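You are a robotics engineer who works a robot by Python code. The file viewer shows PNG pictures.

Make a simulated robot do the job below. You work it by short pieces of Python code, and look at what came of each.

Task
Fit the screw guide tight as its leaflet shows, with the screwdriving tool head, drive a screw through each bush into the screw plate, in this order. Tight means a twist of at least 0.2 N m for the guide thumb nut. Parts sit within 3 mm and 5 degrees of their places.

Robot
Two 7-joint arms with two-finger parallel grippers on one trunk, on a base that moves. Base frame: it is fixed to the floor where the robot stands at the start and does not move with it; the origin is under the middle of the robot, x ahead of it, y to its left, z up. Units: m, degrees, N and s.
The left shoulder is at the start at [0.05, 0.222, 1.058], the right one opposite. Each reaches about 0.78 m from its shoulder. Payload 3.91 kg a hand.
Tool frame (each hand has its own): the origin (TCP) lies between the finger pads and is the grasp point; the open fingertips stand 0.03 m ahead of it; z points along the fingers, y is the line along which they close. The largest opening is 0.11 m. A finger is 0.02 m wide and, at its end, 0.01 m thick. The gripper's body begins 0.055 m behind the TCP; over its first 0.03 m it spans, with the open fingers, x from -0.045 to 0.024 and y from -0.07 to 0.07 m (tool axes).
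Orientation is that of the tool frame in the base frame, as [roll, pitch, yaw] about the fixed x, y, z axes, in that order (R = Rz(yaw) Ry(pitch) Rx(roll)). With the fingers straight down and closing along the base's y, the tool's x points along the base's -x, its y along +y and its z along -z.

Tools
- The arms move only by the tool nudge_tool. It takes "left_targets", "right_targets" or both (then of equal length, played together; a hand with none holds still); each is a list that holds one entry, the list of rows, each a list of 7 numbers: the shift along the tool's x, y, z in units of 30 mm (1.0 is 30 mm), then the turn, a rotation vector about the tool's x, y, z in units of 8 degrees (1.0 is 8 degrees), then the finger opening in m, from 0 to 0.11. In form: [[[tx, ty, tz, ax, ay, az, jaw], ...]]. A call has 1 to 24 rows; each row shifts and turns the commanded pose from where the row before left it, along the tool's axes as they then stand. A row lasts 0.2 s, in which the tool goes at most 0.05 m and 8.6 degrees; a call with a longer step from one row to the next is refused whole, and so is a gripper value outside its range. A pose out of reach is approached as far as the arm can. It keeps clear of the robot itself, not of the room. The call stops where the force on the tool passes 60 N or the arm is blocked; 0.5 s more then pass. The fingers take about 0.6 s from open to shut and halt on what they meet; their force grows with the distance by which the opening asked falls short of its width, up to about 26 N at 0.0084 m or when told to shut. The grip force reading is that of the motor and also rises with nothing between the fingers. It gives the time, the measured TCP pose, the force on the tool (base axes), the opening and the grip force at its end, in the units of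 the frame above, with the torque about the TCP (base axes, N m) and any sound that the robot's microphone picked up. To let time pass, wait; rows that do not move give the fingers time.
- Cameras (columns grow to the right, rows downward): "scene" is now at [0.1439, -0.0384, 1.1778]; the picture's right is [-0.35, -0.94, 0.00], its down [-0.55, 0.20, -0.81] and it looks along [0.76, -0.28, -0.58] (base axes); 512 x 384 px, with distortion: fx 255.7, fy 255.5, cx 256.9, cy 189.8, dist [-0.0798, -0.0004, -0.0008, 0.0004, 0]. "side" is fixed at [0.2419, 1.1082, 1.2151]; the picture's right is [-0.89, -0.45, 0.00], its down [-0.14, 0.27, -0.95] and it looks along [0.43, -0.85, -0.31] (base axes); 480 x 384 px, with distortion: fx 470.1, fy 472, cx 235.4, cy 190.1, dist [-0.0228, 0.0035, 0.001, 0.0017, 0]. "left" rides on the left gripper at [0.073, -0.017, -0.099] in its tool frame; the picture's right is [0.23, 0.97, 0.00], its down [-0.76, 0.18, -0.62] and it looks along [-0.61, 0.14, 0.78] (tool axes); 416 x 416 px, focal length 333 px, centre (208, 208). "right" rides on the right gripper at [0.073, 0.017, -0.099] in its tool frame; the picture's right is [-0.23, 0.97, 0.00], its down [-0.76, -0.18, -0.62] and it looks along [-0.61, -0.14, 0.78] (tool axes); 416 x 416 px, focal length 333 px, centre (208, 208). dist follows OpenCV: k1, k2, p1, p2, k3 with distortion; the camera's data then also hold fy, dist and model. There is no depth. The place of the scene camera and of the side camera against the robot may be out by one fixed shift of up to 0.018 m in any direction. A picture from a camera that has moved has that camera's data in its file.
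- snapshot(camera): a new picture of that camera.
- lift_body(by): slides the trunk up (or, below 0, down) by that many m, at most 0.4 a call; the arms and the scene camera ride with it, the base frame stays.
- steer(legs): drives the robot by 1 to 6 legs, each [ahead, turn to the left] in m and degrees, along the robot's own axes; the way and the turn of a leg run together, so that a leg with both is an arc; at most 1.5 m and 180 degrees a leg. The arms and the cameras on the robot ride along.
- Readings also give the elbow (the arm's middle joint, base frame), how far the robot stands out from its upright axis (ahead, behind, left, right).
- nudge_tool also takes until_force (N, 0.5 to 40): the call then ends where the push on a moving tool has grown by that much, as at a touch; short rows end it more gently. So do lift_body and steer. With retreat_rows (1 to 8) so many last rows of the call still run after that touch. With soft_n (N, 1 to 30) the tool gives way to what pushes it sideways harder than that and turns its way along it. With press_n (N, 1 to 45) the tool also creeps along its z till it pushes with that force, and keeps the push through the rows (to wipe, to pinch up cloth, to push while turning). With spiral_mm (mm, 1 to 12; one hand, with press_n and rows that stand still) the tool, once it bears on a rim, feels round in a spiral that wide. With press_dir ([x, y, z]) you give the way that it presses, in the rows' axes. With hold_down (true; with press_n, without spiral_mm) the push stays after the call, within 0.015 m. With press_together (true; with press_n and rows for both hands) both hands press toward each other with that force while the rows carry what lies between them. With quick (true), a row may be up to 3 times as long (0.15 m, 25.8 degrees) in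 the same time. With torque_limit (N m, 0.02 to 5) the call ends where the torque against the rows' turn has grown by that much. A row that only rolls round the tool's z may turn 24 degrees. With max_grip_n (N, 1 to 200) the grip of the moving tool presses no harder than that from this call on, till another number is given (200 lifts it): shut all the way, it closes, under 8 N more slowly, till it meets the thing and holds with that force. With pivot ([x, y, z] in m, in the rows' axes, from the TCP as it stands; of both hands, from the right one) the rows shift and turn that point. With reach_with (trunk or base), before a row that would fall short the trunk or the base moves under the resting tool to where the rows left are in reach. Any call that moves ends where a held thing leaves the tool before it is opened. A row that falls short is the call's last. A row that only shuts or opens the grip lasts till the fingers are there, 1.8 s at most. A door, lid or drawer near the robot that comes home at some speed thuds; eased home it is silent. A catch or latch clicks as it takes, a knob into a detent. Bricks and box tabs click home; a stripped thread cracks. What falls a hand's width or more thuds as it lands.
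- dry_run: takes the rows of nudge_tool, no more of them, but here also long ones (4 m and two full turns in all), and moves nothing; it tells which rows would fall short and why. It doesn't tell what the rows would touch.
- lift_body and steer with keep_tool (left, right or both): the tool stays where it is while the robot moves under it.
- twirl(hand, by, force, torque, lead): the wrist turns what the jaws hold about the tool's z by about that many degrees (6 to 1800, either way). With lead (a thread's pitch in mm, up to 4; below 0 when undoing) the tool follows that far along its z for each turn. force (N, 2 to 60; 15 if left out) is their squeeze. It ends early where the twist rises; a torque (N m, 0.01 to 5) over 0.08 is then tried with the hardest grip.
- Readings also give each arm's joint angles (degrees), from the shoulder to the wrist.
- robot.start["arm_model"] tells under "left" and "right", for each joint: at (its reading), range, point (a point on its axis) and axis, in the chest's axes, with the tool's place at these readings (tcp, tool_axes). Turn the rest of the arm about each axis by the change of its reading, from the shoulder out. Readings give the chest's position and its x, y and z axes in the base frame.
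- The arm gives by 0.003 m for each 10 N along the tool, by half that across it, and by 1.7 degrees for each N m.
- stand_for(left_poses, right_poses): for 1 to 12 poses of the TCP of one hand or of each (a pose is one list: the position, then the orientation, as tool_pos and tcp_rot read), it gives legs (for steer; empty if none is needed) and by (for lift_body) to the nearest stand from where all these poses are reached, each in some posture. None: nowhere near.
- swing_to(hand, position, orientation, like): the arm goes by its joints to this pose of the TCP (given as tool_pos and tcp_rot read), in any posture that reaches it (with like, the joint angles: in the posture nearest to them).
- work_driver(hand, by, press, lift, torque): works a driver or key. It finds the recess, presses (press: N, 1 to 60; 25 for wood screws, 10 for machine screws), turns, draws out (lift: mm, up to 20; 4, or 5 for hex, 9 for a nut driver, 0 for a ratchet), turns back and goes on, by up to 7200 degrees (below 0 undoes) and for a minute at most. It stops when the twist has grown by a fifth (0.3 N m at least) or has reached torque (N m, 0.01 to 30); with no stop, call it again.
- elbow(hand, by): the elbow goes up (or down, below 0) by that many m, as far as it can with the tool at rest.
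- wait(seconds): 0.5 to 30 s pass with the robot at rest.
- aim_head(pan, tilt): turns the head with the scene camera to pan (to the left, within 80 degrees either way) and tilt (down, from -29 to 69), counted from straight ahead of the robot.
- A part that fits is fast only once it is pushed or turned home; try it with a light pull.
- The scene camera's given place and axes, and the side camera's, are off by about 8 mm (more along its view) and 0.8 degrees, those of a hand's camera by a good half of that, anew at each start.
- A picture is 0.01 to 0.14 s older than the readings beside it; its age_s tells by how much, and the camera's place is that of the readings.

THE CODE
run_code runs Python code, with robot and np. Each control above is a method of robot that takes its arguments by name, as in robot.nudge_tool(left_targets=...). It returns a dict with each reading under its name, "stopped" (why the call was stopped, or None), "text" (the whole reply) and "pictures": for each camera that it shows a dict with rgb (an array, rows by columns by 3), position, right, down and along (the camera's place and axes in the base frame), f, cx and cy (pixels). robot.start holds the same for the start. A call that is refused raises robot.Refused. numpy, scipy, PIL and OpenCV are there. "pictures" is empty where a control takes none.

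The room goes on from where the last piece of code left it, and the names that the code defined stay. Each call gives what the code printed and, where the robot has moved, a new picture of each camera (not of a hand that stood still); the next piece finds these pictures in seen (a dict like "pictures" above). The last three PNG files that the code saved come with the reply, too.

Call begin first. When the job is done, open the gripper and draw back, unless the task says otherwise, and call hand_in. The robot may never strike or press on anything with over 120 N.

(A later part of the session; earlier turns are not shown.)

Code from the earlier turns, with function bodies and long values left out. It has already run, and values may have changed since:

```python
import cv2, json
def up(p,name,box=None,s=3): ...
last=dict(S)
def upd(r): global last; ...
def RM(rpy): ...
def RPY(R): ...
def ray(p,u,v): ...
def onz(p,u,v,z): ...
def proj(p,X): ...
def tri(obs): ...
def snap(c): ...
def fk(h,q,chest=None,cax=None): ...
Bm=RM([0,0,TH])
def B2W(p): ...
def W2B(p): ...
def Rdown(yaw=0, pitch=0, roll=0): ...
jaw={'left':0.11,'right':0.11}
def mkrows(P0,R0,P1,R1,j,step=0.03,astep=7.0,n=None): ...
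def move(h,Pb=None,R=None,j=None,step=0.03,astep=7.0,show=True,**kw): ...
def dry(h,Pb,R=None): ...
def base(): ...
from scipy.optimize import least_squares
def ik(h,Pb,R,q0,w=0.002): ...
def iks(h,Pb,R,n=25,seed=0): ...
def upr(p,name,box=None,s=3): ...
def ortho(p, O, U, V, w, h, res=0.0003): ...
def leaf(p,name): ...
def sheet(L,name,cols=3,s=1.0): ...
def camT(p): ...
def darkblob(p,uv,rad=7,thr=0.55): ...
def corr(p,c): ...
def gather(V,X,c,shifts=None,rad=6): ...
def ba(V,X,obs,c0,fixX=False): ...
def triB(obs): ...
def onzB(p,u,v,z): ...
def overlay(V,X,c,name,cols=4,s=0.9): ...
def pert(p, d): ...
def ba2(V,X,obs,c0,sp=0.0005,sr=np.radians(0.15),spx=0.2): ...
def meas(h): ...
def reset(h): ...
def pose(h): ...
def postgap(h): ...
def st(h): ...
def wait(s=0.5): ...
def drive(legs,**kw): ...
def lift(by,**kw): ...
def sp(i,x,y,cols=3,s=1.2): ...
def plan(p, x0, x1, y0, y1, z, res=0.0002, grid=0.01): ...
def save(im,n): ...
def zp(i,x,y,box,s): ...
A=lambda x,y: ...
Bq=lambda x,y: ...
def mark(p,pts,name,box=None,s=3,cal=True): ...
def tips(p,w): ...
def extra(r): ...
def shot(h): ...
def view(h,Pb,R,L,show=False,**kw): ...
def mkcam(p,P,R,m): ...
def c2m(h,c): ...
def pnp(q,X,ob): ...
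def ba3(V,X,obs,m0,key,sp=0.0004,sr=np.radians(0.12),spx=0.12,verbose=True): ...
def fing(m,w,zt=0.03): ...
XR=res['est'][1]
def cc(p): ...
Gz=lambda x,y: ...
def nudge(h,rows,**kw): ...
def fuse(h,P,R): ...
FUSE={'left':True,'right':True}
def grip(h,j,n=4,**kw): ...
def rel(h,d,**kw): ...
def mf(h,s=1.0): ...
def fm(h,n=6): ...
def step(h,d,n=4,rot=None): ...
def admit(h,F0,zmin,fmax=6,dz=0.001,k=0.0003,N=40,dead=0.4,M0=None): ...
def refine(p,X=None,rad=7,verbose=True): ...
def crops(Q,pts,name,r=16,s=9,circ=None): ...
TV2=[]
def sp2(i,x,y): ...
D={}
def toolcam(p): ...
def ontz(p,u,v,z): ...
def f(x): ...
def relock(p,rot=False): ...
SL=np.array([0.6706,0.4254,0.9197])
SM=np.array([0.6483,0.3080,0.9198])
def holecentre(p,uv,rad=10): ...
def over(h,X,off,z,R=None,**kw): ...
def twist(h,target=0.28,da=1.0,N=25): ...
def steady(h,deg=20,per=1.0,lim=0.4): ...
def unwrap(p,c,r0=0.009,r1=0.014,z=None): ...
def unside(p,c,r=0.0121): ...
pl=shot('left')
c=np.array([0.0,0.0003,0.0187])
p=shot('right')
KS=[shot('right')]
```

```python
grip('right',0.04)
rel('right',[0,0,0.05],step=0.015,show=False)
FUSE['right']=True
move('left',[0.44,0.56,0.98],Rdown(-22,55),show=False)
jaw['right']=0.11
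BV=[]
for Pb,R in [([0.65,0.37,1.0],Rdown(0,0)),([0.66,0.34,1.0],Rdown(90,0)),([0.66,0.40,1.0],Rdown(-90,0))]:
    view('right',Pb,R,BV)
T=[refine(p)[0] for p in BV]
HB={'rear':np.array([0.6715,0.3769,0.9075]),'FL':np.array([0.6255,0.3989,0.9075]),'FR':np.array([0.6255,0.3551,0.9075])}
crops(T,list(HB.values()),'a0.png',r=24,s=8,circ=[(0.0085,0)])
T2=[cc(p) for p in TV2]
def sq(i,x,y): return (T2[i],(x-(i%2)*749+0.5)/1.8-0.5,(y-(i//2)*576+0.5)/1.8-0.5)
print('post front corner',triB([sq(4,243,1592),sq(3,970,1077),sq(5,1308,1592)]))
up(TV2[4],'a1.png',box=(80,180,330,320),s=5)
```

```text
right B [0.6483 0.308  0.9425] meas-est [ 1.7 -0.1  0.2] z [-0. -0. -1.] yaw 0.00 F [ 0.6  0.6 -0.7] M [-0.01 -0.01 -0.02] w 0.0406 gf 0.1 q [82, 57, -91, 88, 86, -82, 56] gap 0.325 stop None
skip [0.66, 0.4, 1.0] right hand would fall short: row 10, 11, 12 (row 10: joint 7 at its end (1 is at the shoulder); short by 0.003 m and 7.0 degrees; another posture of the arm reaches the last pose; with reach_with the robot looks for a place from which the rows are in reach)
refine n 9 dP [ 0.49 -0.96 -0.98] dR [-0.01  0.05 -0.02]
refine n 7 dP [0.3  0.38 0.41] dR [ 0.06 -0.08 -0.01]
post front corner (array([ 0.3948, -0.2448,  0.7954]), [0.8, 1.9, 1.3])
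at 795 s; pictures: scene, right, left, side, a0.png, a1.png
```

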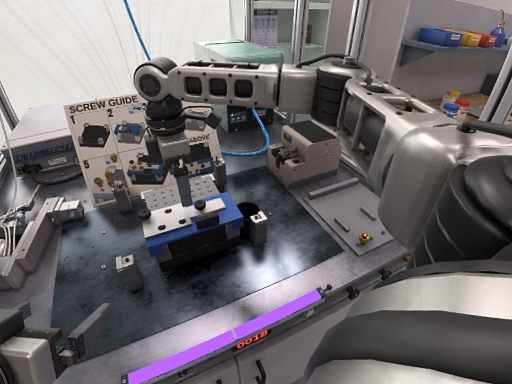

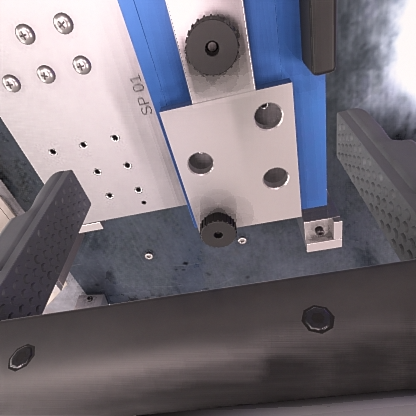

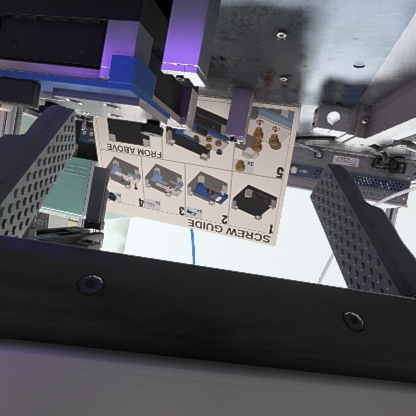

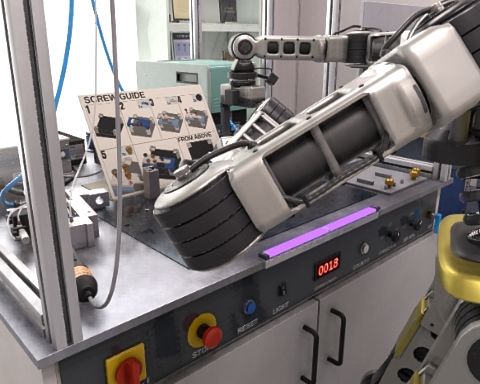

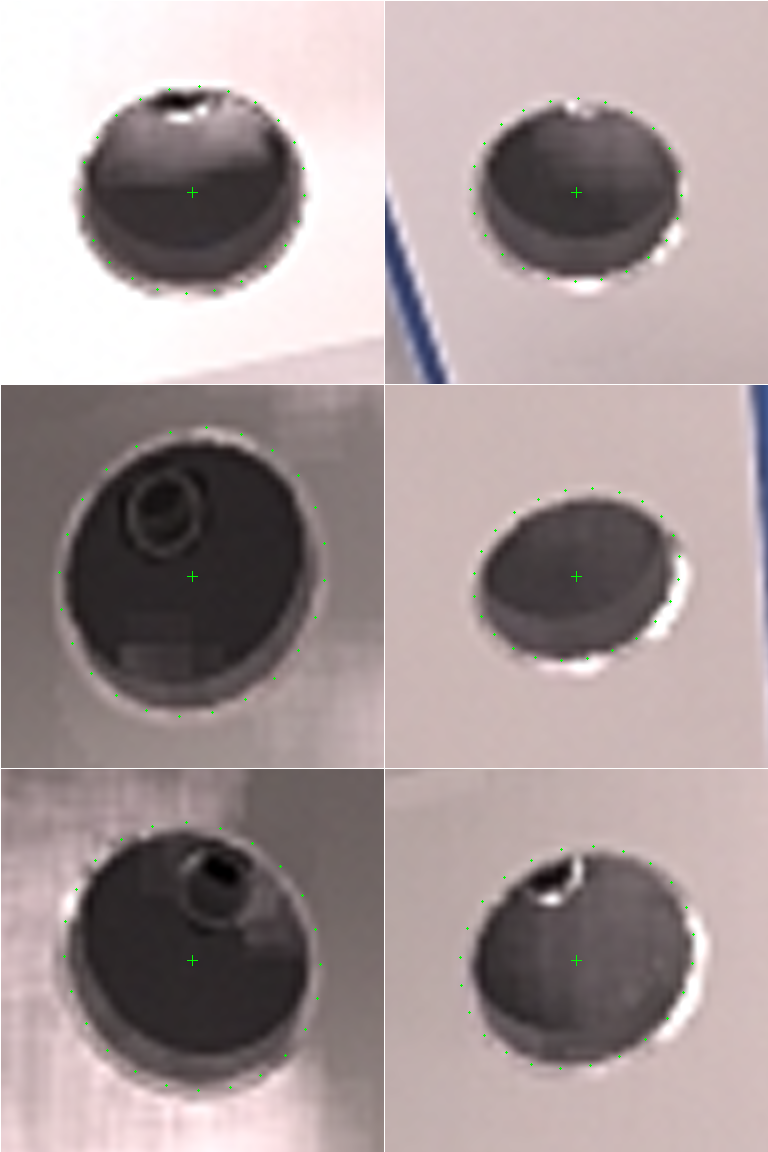

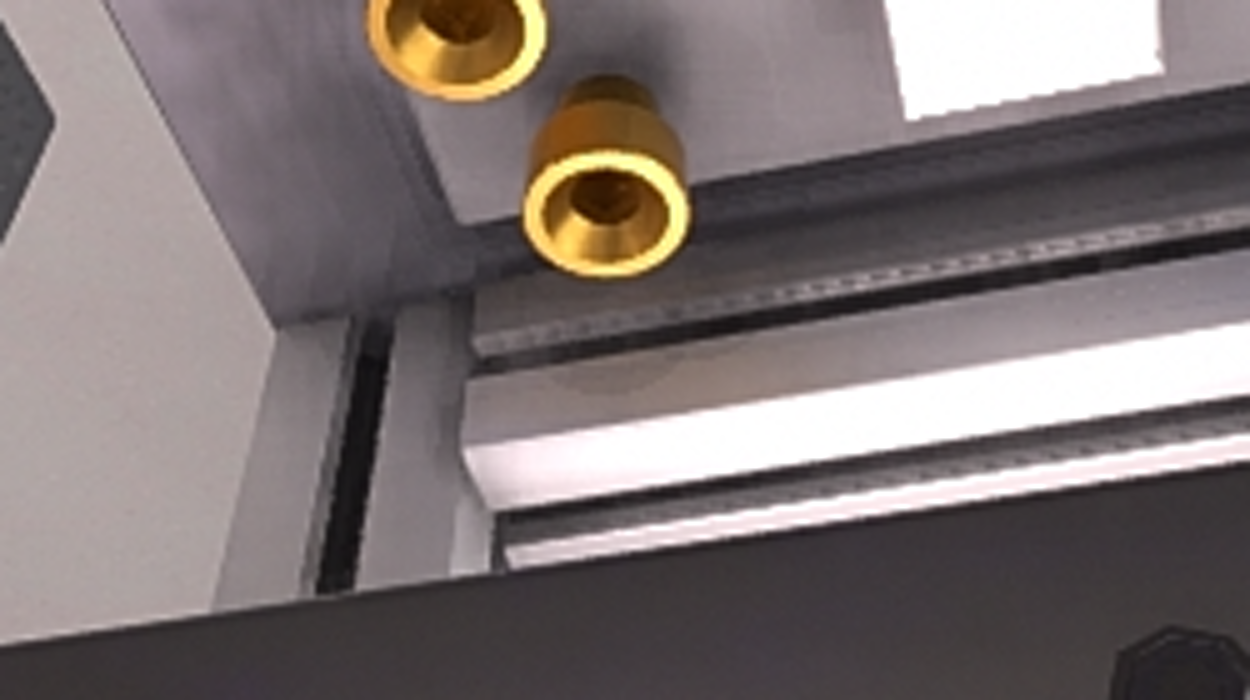

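```python
HB={'rear':np.array([0.6713,0.3769,0.9075]),'FL':np.array([0.6253,0.3990,0.9075]),'FR':np.array([0.6253,0.3552,0.9075])}
from scipy import ndimage as ni
def goldmask(p):
    im=p['rgb'].astype(float);return (im[...,0]-im[...,2])/(im[...,0]+im[...,2]+20)
def fitbush(p,X0,name=None,rh=0.0119,hh=0.014,free=False):
    q=cc(p);g=goldmask(p);ang=np.radians(np.arange(0,360,6))
    def outline(X,rh,hh):
        pts=[[X[0]+rh*np.cos(a),X[1]+rh*np.sin(a),X[2]-dz] for a in ang for dz in (0.0004,hh)]
        uv=proj(q,(Bm@np.array(pts).T).T).astype(np.float32);return cv2.convexHull(uv)[:,0]
    X=np.array(X0,float)
    for it in range(5):
        H=outline(X,rh,hh);c=H.mean(0);E=[]
        for i in range(len(H)):
            a,b=H[i],H[(i+1)%len(H)]
            for s_ in np.arange(0,1,2.0/max(np.linalg.norm(b-a),2)):
                m=a+(b-a)*s_;n=(m-c)/np.linalg.norm(m-c);ts=np.arange(-9 if it<2 else -3,9.01 if it<2 else 3.01,0.25)
                v=ni.map_coordinates(g,[m[1]+ts*n[1],m[0]+ts*n[0]],order=1);d=-np.gradient(v)
                k=np.argmax(d)
                if v[-3:].mean()<0.12 and v[:k+1].max()>0.15 and d[k]>0.015: E.append(m+ts[k]*n)
        E=np.array(E)
        def f(x):
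            Hh=outline([x[0],x[1],X[2]],*(x[2:] if free else (rh,hh)))
            return [cv2.pointPolygonTest(Hh,(float(e[0]),float(e[1])),True) for e in E]
        s=least_squares(f,np.r_[X[:2],rh,hh] if free else X[:2],loss='soft_l1',f_scale=0.5,diff_step=None,x_scale=0.001,jac=lambda x:np.array([(np.array(f(x+d))-np.array(f(x-d)))/2e-4 for d in np.eye(len(x))*1e-4]).T)
        X[:2]=s.x[:2]
        if free: rh,hh=s.x[2:]
    print('bush',X,'n',len(E),'rms',np.sqrt(np.mean(np.array(s.fun)**2)).round(2),rh,hh)
    if name: crops([q],[X],name,r=50,s=6,circ=[(rh,0),(rh,-hh)])
    return X
move('right',[0.55,0.15,1.02],Rdown(0,0),j=0.04,show=False)
B1=D['b1']+[-0.002,0,0]
move('right',[B1[0],B1[1],0.95],Rdown(-90,0),show=False)
move('right',[B1[0],B1[1],0.875],step=0.015)
wait();p=shot('right')
B1=fitbush(p,B1,'a0.png',free=True)
```

```text
right B [ 0.4622 -0.0387  0.8749] meas-est [ 0.1  0.2 -0.9] z [-0.001  0.001 -1.   ] yaw -89.97 F [ 0.  -0.3  0.6] M [ 0.   -0.04 -0.01] w 0.0397 gf 0.1 q [81, 118, -110, 105, 86, -61, 101] gap 0.191 stop None
bush [ 0.4643 -0.0418  0.8322] n 38 rms 0.64 0.0077781761120265065 0.02613635108674633
at 803 s; pictures: scene, right, side, a0.png
```

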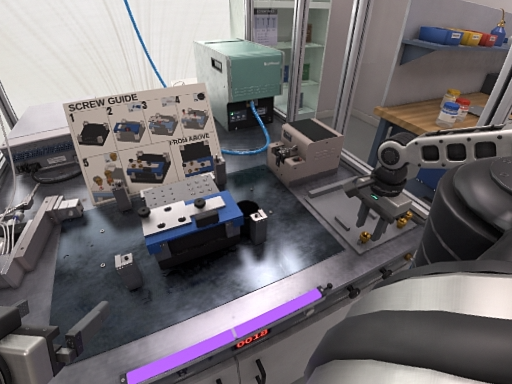

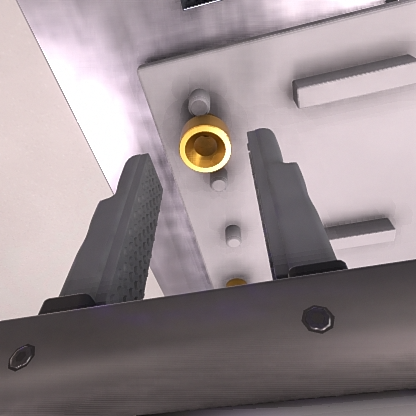

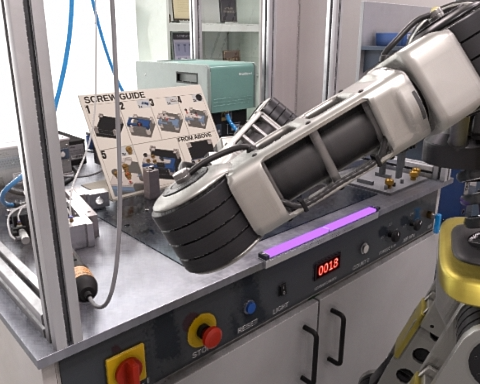

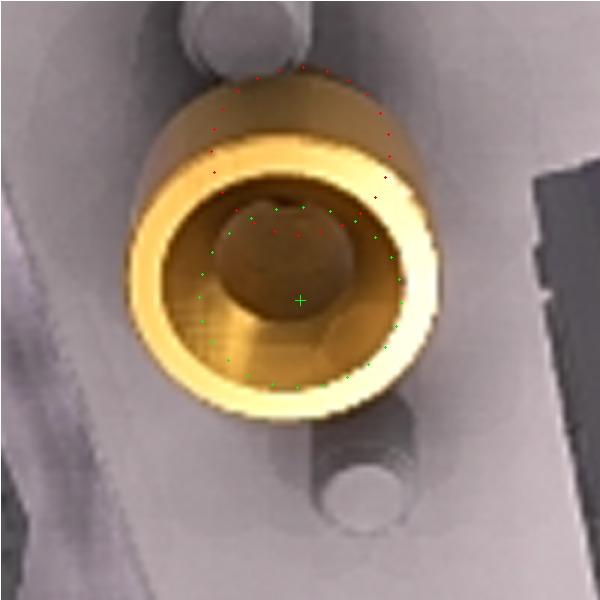

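```python
from scipy.optimize import minimize
def ringfit(q,X0,axes=None,span=0.006,rs=(0.0087,0.0100,0.0114,0.0127),world=True,freez=False):
    im=q['rgb'].astype(float);g=im[...,0]+im[...,1]-0.7*im[...,2];a=np.radians(np.arange(0,360,5))
    U,V,W=(np.eye(3) if axes is None else axes)
    def val(X,r):
        pts=X+r*(np.cos(a)[:,None]*U+np.sin(a)[:,None]*V)
        uv=proj(q,(Bm@pts.T).T if world else pts);return ni.map_coordinates(g,[uv[:,1],uv[:,0]],order=1)
    def sc(d):
        X=np.array(X0)+d[0]*U+d[1]*V+(d[2]*W if len(d)>2 else 0);v=[val(X,r) for r in rs]
        return -(np.clip(v[1]-v[0],-60,60).mean()+np.clip(v[2]-v[3],-60,60).mean())
    gs=np.arange(-span,span+1e-9,0.0005);best=min(((sc([x,y]),x,y) for x in gs for y in gs))
    # refine on gradient peaks
    def sc2(d):
        X=np.array(X0)+d[0]*U+d[1]*V+(d[2]*W if len(d)>2 else 0)
        return -((val(X,0.0098)-val(X,0.0090)).mean()+(val(X,0.0116)-val(X,0.0124)).mean())
    x0=list(best[1:])+([0] if freez else [])
    s=minimize(lambda d:sc2(d/1000),np.array(x0)*1000,method='Nelder-Mead',options=dict(initial_simplex=np.array(x0)*1000+np.vstack([np.zeros(len(x0)),np.eye(len(x0))*0.3]),xatol=0.01))
    d=s.x/1000;X=np.array(X0)+d[0]*U+d[1]*V+(d[2]*W if freez else 0)
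    print('ring',X,'score',round(-best[0]),round(-s.fun));return X
B1=ringfit(cc(p),D['b1'])
crops([cc(p)],[B1],'a0.png',r=45,s=7,circ=[(0.012,0),(0.0094,0),(0.012,-0.012)])
```

```text
ring [ 0.4633 -0.0403  0.8322] score 120 299
at 803 s; pictures: a0.png
```

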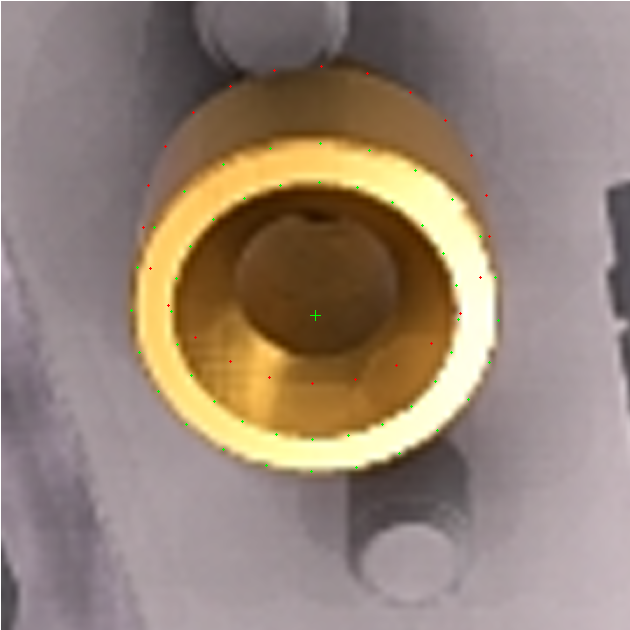

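```python
FUSE['right']=False
move('right',[B1[0],B1[1],0.866],show=False,j=0.036)
r=move('right',[B1[0],B1[1],0.852],step=0.003,until_force=3)
if not r['stopped']:
    G7=shot('right');ringfit(toolcam(G7),[0,0,0.0198],world=False,span=0.003,freez=True)
    grip('right',0.0,max_grip_n=15)
    print(fm('right',2))
    rel('right',[0,0,0.03],step=0.006)
    G8=shot('right');boff=ringfit(toolcam(G8),[0,0,0.0198],world=False,span=0.003);ringfit(toolcam(G8),[0,0,0.0198],world=False,span=0.003,freez=True)
    sheet([G7['rgb'][100:280,120:300],G8['rgb'][100:280,120:300]],'a0.png',cols=2,s=3)
```

```text
right B [ 0.4633 -0.0403  0.852 ] meas-est [ 0.6  1.7 -1.4] z [-0.001  0.001 -1.   ] yaw -89.97 F [ 0.4  0.  -0.3] M [-0.03 -0.    0.01] w 0.0358 gf 0.0 q [80, 116, -114, 103, 86, -57, 101] gap 0.19 stop None
ring [-0.0006 -0.0005  0.0203] score 120 292
right B [ 0.4633 -0.0403  0.852 ] meas-est [ 0.5  1.6 -1.6] z [-0.001  0.001 -1.   ] yaw -89.97 F [ 0.5  0.1 -0.1] M [-0.02 -0.03  0.01] w 0.0232 gf 15.3 q [80, 116, -114, 103, 86, -57, 101] gap 0.19 stop None
(array([-0.07, -0.02, -0.03]), array([ 0.022, -0.002, -0.005]))
right B [ 0.4633 -0.0403  0.882 ] meas-est [ 0.5  1.5 -1.9] z [-0.001  0.001 -1.   ] yaw -89.97 F [-0.3  1.1 -0.2] M [ 0.01 -0.01  0.01] w 0.0232 gf 15.4 q [79, 119, -108, 105, 87, -62, 100] gap 0.19 stop None
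ring [-0.0004 -0.0003  0.0198] score 119 277
ring [-0.0005 -0.0003  0.0201] score 119 278
at 809 s; pictures: scene, right, side, a0.png
```

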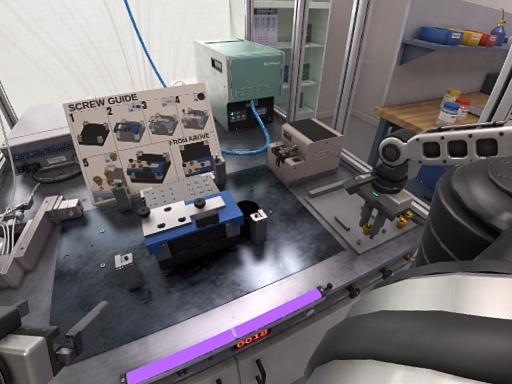

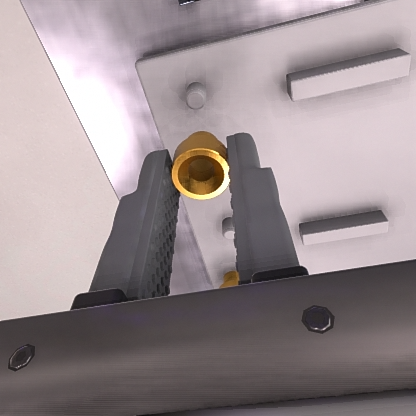

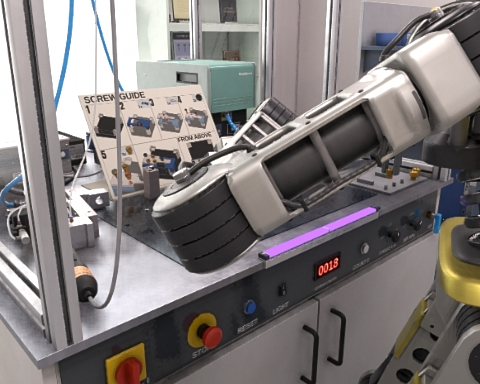

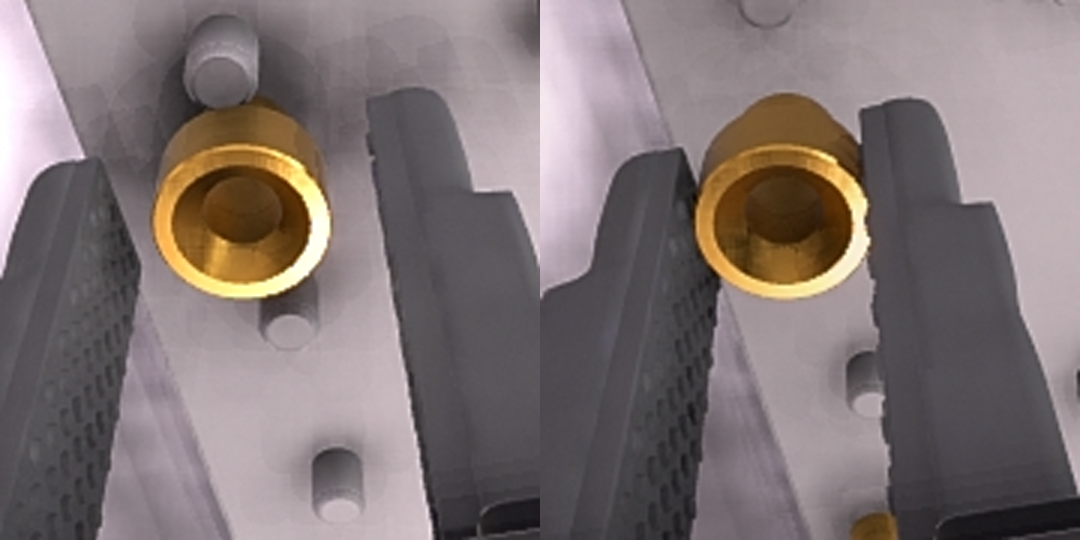

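```python
boff=np.array([-0.0004,-0.0002,0])
FUSE['right']=True
move('right',[0.463,-0.04,1.0],step=0.025,show=False)
over('right',HB['rear'],boff,1.0,Rdown(-75),step=0.025,show=False)
over('right',HB['rear'],boff,0.965,step=0.01)
FUSE['right']=False
wait();p=shot('right');q=relock(p,rot=True)
mark(p,[*HB.values(),*W2B(XR)],'a0.png',box=(0,0,416,300),s=3)
over('right',HB['rear'],boff,0.955,Rdown(-75))
F0,M0=fm('right',2)
F=admit('right',F0,0.937,M0=M0,fmax=3,dz=0.001,dead=0.5)
```

```text
right B [0.6714 0.3774 0.9648] meas-est [ 0.   1.  -1.9] z [-0.001  0.001 -1.   ] yaw -74.95 F [-0.5 -0.2 -0.9] M [-0.02 -0.01  0.02] w 0.0232 gf 15.0 q [80, 44, -81, 77, 83, -90, 131] gap 0.391 stop None
refine n 6 dP [ 0.14  0.61 -1.64] dR [0.06 0.24 0.26]
right B [0.6714 0.3773 0.955 ] meas-est [-1.8 -0.4  1.6] z [ 0. -0. -1.] yaw -75.00 F [-1.1 -0.2  0.1] M [ 0.01 -0.01  0.02] w 0.0232 gf 15.5 q [80, 44, -81, 77, 82, -89, 132] gap 0.39 stop None
[0.6714 0.3773 0.955 ] [ 0.4  0.2 -0.2] [-0.   -0.    0.04]
[0.6714 0.3773 0.954 ] [ 0.1 -0.1 -0.2] [-0.   -0.01 -0.02]
[0.6714 0.3773 0.953 ] [ 0.3 -0.2 -0.5] [ 0.01 -0.04  0.02]
[0.6714 0.3773 0.952 ] [-0.1  0.1 -0.1] [-0.01 -0.04  0.02]
[0.6714 0.3773 0.951 ] [ 0.1  0.2 -0. ] [-0.01 -0.06  0.02]
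[0.6714 0.3773 0.95  ] [-0.1 -0.1 -0.2] [-0.01  0.01  0.03]
[0.6714 0.3773 0.949 ] [ 0.3 -0.3  0.7] [-0.02 -0.01  0.01]
[0.6714 0.3773 0.948 ] [ 0.  -0.8  1.7] [-0.04  0.01  0.02]
[0.6714 0.3771 0.947 ] [ 0.3 -2.1  3.6] [-0.02  0.    0.02]
[0.6714 0.3765 0.947 ] [ 0.1 -0.8  0.2] [-0.08 -0.01 -0.01]
[0.6714 0.3762 0.946 ] [ 0.  -0.5 -0.2] [-0.   -0.01  0.02]
[0.6714 0.3762 0.945 ] [ 0.2 -0.2  0.2] [-0.01  0.02  0.05]
[0.6714 0.3762 0.944 ] [ 0.4 -0.1 -0.1] [0.05 0.01 0.02]
[0.6714 0.3762 0.943 ] [ 0.3 -0.2  0. ] [0.01 0.02 0.01]
[0.6714 0.3762 0.942 ] [ 0.  -0.  -0.5] [-0.01  0.01  0.02]
[0.6714 0.3762 0.941 ] [ 0.2 -0.2  0.2] [0.01 0.01 0.02]
[0.6714 0.3762 0.94  ] [ 0.2 -0.2 -0.3] [ 0.02 -0.    0.02]
[0.6714 0.3762 0.939 ] [ 0.1 -0.  -0.2] [ 0.01  0.01 -0.  ]
[0.6714 0.3762 0.938 ] [0.2 0.2 0.1] [ 0.01 -0.01  0.03]
[0.6714 0.3762 0.937 ] [0.1 0.  1.1] [-0.01  0.03  0.03]
at 840 s; pictures: scene, right, side, a0.png
```

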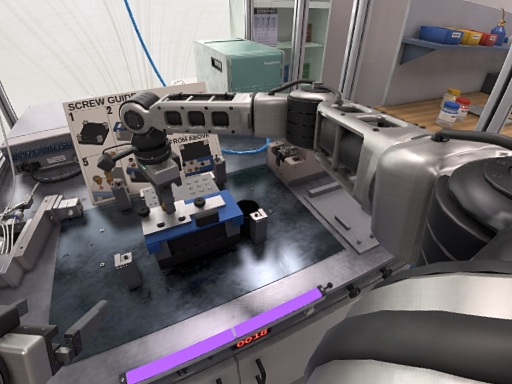

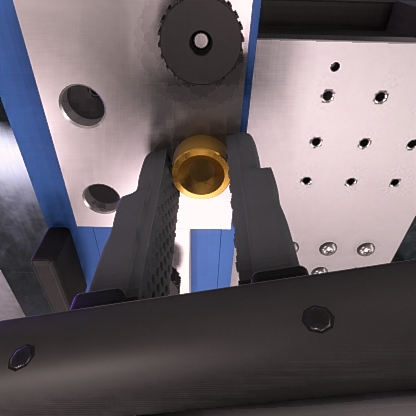

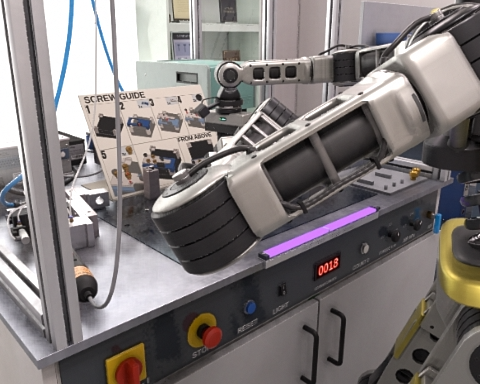

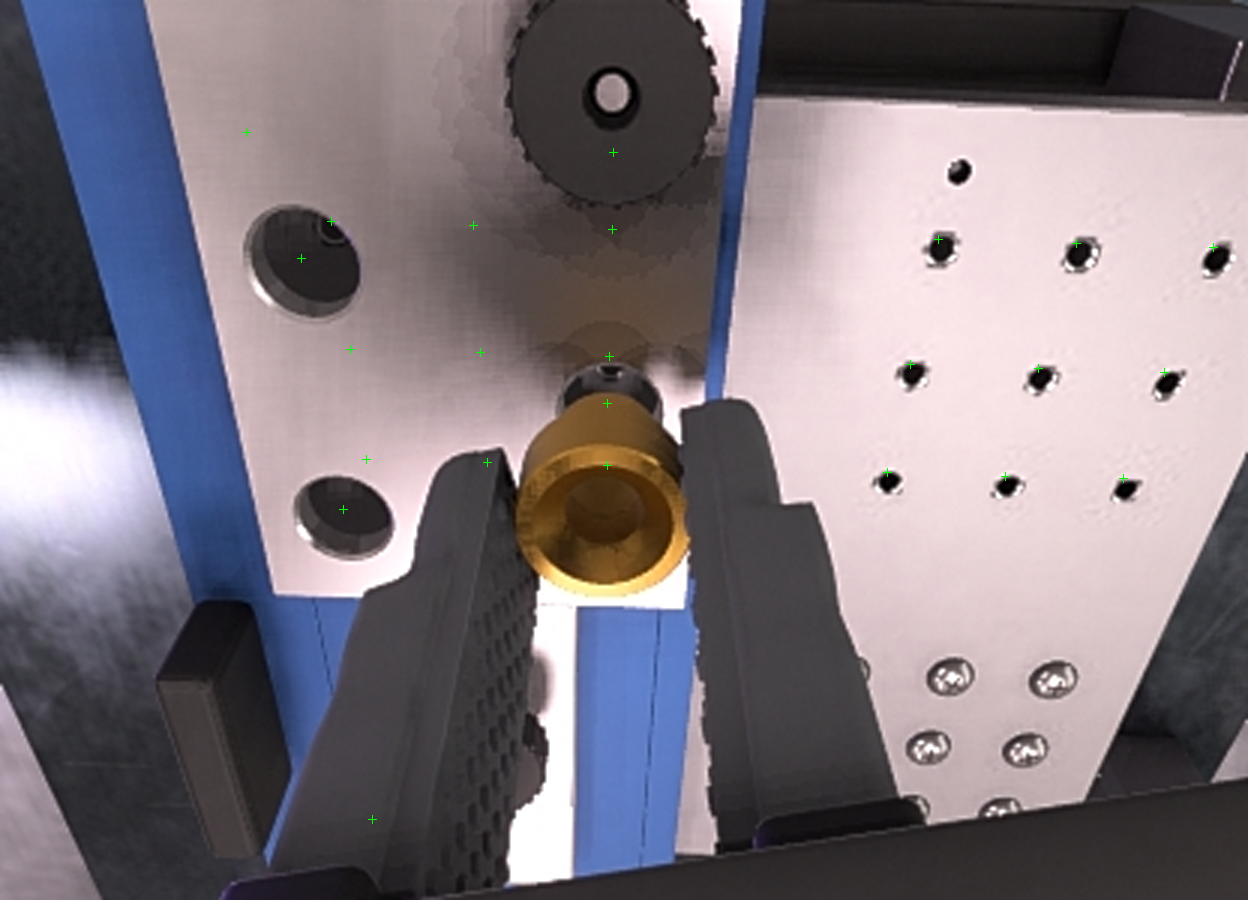

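```python
F=admit('right',F0,0.934,M0=M0,fmax=4,dz=0.0007,dead=0.5)
rel('right',[0,0,0.001],show=False)
grip('right',0.034)
rel('right',[0,0,0.04],step=0.01,show=False);wait()
p=shot('right');q=relock(p);X=ringfit(q,HB['rear']+[0,0,0.012],span=0.002,freez=True)
crops([q],[X],'a0.png',r=45,s=5,circ=[(0.012,0),(0.0094,0),(0.012,-0.012)])
FUSE['right']=True
move('right',[0.62,0.3,1.02],Rdown(-80,0),j=0.04,show=False)
B2=D['b2']+[-0.002,0,0]
def at(h,X,off,R,**kw): return move(h,np.array(X)-(Bm.T@R)@np.array(off),R,**kw)
Rt=Rdown(-90,16)
at('right',B2+[0,0.03,0.13],[0,0,0.02],Rt)
at('right',B2+[0,0,0.025],[0,0,0.02],Rt,step=0.012,until_force=4)
wait();p=shot('right')
B2=ringfit(cc(p),B2)
crops([cc(p)],[B2],'a1.png',r=45,s=5,circ=[(0.012,0),(0.0094,0),(0.012,-0.012)])
```

```text
[0.6714 0.3762 0.937 ] [ 0.6 -0.1  1.4] [-0.02  0.03  0.03]
[0.6716 0.3762 0.9363] [ 0.4 -0.1  2.7] [-0.02  0.02  0.04]
[0.6716 0.3762 0.9356] [ 0.5 -0.2  4.4] [-0.01  0.08  0.04]
right B [0.6716 0.3762 0.9366] meas-est [-1.   0.5  2.1] z [ 0. -0. -1.] yaw -75.00 F [-1.3 -0.2  2.2] M [-0.02  0.07 -0.03] w 0.0341 gf 0.2 q [78, 44, -81, 76, 81, -88, 132] gap 0.391 stop None
refine n 7 dP [ 0.28 -0.61  1.02] dR [ 0.02 -0.04 -0.17]
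ring [0.6714 0.3777 0.9219] score 69 114
right B [ 0.4552 -0.1292  0.9813] meas-est [-3.4  0.8 -0.1] z [-0.    -0.276 -0.961] yaw -90.01 F [-0.3  0.1 -0.3] M [-0.    0.04 -0.01] w 0.0401 gf 0.1 q [76, 127, -91, 105, 78, -77, 95] gap 0.164 stop None
right B [ 0.4554 -0.1592  0.8762] meas-est [-1.4  1.  -1. ] z [-0.    -0.276 -0.961] yaw -90.02 F [-0.4  0.3 -0.2] M [0.01 0.03 0.  ] w 0.0401 gf 0.0 q [76, 119, -110, 93, 76, -58, 96] gap 0.135 stop None
ring [ 0.4586 -0.1668  0.8321] score 120 234
at 857 s; pictures: scene, right, side, a0.png, a1.png
```

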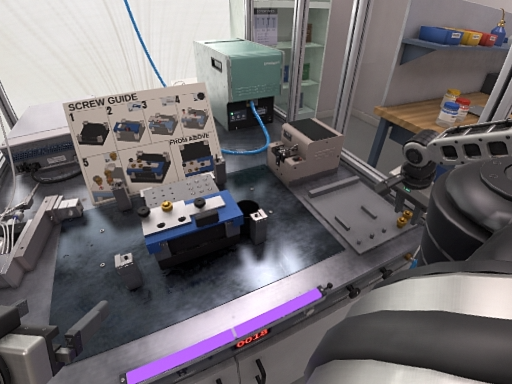

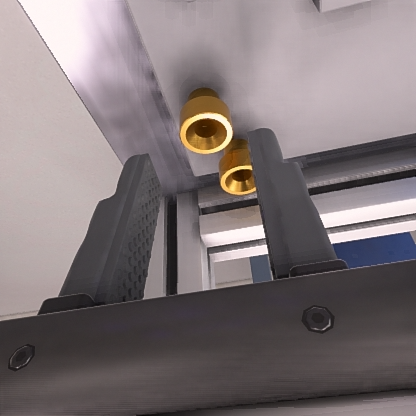

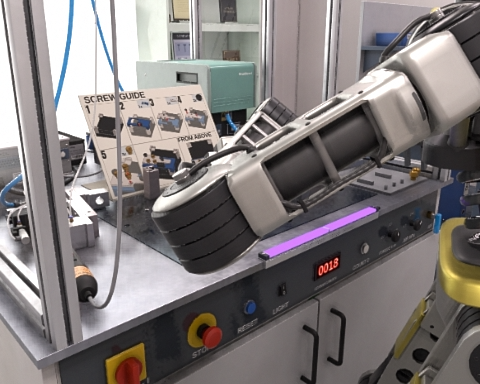

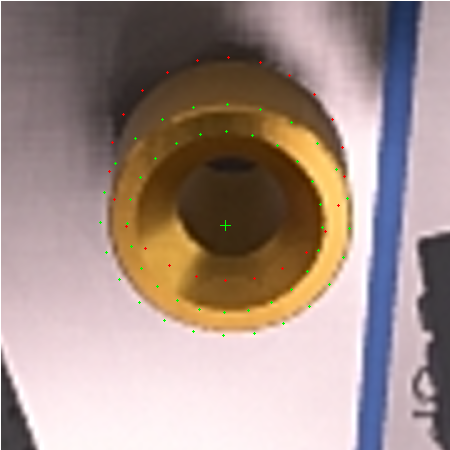

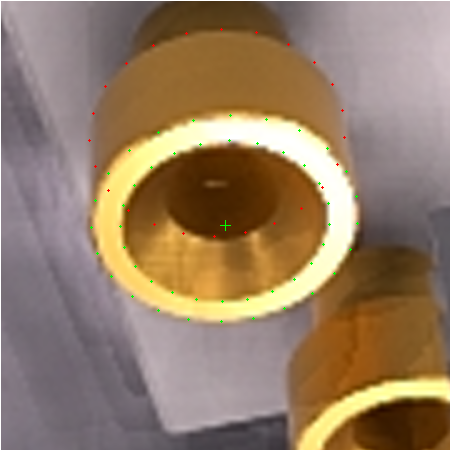

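```python
def pickbush(Bx,Rt,zt=0.021):
    FUSE['right']=False
    at('right',Bx+[0,0,0.013],[0,0,zt],Rt,j=0.034,show=False,until_force=4)
    wait();p=shot('right');Bx=ringfit(cc(p),Bx,span=0.003)
    r=at('right',Bx,[0,0,zt],Rt,step=0.003,until_force=3)
    if r['stopped']: return None
    G7=shot('right');ax=(Bm.T@pose('right')[1]).T@np.eye(3);ax=ax.T
    X1=ringfit(toolcam(G7),[0,0,zt],axes=ax,world=False,span=0.003,freez=True)
    grip('right',0.0,max_grip_n=18)
    print(fm('right',2))
    rel('right',[0,0,0.03],step=0.006)
    G8=shot('right');X=ringfit(toolcam(G8),[0,0,zt],axes=ax,world=False,span=0.003);ringfit(toolcam(G8),[0,0,zt],axes=ax,world=False,span=0.003,freez=True)
    sheet([G7['rgb'][100:280,120:300],G8['rgb'][100:280,120:300]],'a0.png',cols=2,s=3)
    return X
boff=pickbush(B2,Rt)
```

```text
ring [ 0.4586 -0.167   0.8321] score 120 275
right B [ 0.4586 -0.1612  0.8523] meas-est [-2.6  0.1 -0.2] z [ 0.    -0.276 -0.961] yaw -90.00 F [-0.4  1.1  0.2] M [0.01 0.   0.  ] w 0.0339 gf 0.0 q [76, 116, -114, 90, 77, -54, 97] gap 0.133 stop None
ring [-0.0011 -0.0003  0.023 ] score 119 297
right B [ 0.4586 -0.1612  0.8523] meas-est [-2.6 -0.1 -0.4] z [ 0.    -0.276 -0.961] yaw -90.00 F [ 0.  -0.9  0.3] M [-0.02 -0.01  0.01] w 0.0231 gf 15.4 q [76, 116, -114, 90, 77, -54, 97] gap 0.133 stop None
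(array([-0.02,  0.2 ,  0.12]), array([-0.011,  0.001, -0.015]))
right B [ 0.4586 -0.1612  0.8823] meas-est [-1.7  1.2  1.4] z [ 0.    -0.276 -0.961] yaw -90.00 F [ 0.6  0.9 -0.5] M [-0.01 -0.01  0.06] w 0.0231 gf 15.7 q [75, 119, -108, 93, 77, -59, 95] gap 0.133 stop None
ring [ 0.     -0.0002  0.021 ] score 115 259
ring [-0.001  -0.0004  0.0227] score 115 275
at 863 s; pictures: scene, right, side, a0.png
```

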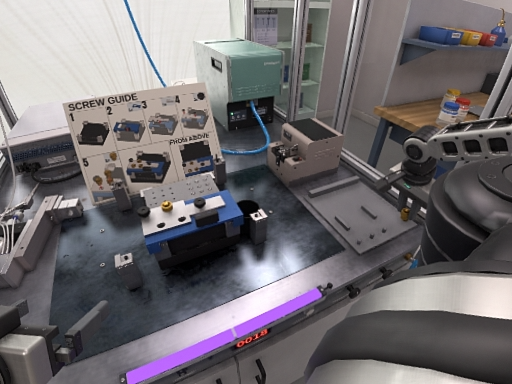

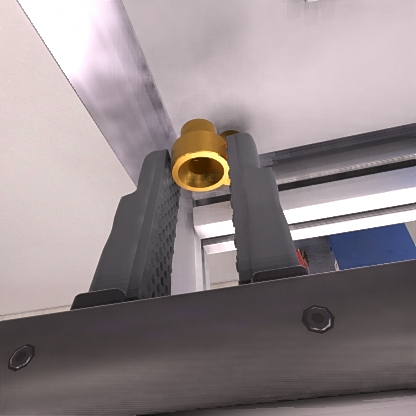

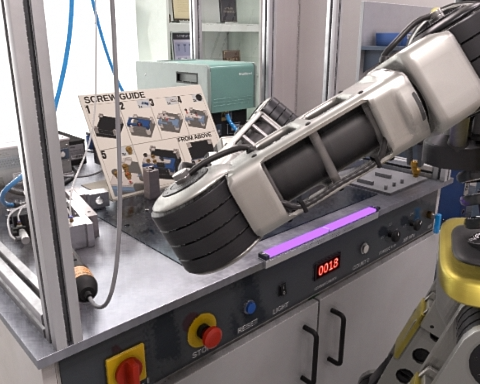

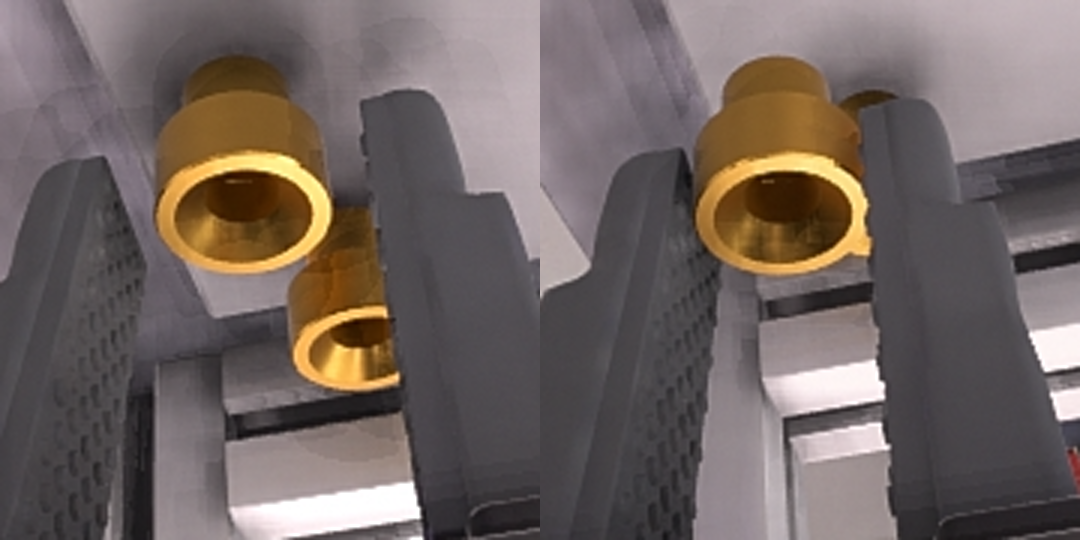

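```python
def placebush(H,boff,Rt,name='a0.png'):
    FUSE['right']=True
    P=W2B(pose('right')[0])
    move('right',[P[0],P[1]+0.03,1.0],step=0.02,show=False)
    at('right',H+[0,0,0.08],boff,Rt,step=0.025,show=False)
    FUSE['right']=False
    wait();p=shot('right');q=relock(p,rot=True)
    at('right',H+[0,0,0.036],boff,Rt,step=0.01)
    wait();p=shot('right');q=relock(p,rot=False)
    mark(p,[*HB.values(),*W2B(XR)],name,box=(0,0,416,300),s=2.5)
    at('right',H+[0,0,0.027],boff,Rt)
    F0,M0=fm('right',2);z=W2B(pose('right')[0])[2]
    F=admit('right',F0,z-0.020,M0=M0,fmax=4,dz=0.001,dead=0.5)
    print('went down',z-W2B(pose('right')[0])[2])
boff=np.array([-0.0004,-0.0003,0.022])
placebush(HB['FL'],boff,Rdown(-78,16))
```

```text
refine n 7 dP [ 0.65 -0.68 -0.85] dR [ 0.08  0.01 -0.27]
right B [0.6243 0.4054 0.9645] meas-est [-1.   0.4  1.5] z [ 0.057 -0.27  -0.961] yaw -78.00 F [ 1.  -0.9 -1. ] M [-0.02  0.    0.  ] w 0.0231 gf 16.0 q [85, 36, -89, 83, 78, -101, 149] gap 0.434 stop None
refine n 4 dP [-0.32 -0.1  -0.28] dR [-0.1   0.04  0.03]
right B [0.6243 0.4054 0.9555] meas-est [ 0.8 -0.1 -0.8] z [ 0.057 -0.27  -0.961] yaw -78.00 F [ 0.5  0.1 -0.6] M [-0.02 -0.02 -0.06] w 0.0231 gf 15.8 q [83, 35, -89, 83, 77, -100, 149] gap 0.436 stop None
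[0.6243 0.4054 0.9555] [ 0.2  0.3 -0.5] [-0.01  0.02  0.01]
[0.6243 0.4054 0.9545] [-0.2  0.5 -0.2] [ 0.02  0.03 -0.02]
[0.6243 0.4055 0.9535] [-0.4  0.5 -0.1] [-0.03 -0.01 -0.02]
[0.6243 0.4057 0.9525] [-0.3  0.6 -0.2] [-0.01  0.01  0.  ]
[0.6243 0.4058 0.9515] [-0.3  0.3  0.6] [-0.    0.04 -0.02]
[0.6243 0.4058 0.9505] [-0.  -0.3  2.8] [ 0.02  0.04 -0.02]
[0.6243 0.4058 0.9495] [-0.6 -0.4  4.5] [-0.01  0.   -0.02]
went down 0.006000000000000005
at 882 s; pictures: scene, right, side, a0.png
```

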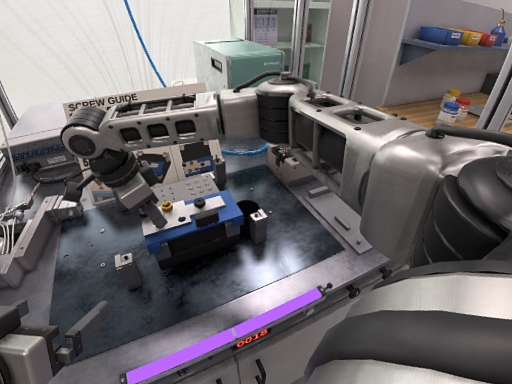

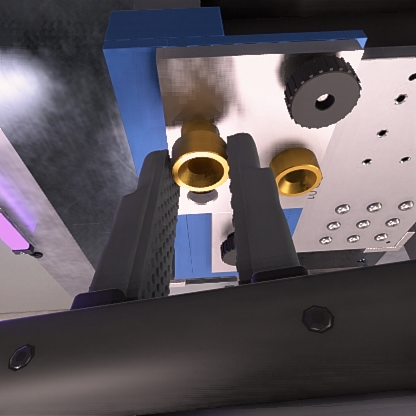

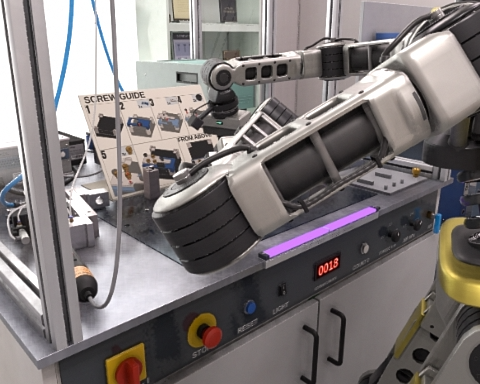

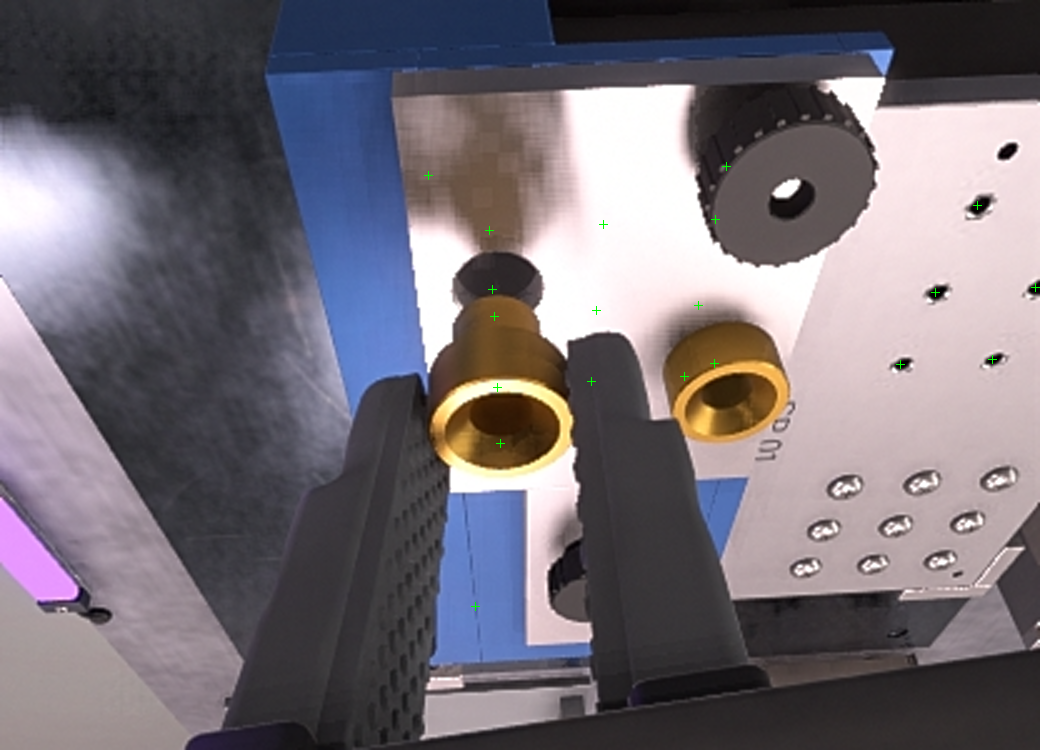

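```python
rel('right',[0,0,0.022],step=0.005,show=False);wait()
p=shot('right');q=cc(p)
Pb=W2B(p['P']+p['R']@boff);print('bush top',Pb)
save(np.hstack([plan(q,0.605,0.645,0.375,0.42,0.9075,res=0.00007,grid=0.005),plan(q,0.605,0.645,0.375,0.42,Pb[2]-0.024,res=0.00007,grid=0.005)]),'a0.png')
crops([q],[HB['FL'],Pb-[0,0,0.0235]],'a1.png',r=35,s=8,circ=[(0.008,0)])
```

```text
bush top [0.6253 0.3995 0.9505]
at 884 s; pictures: scene, right, side, a0.png, a1.png
```

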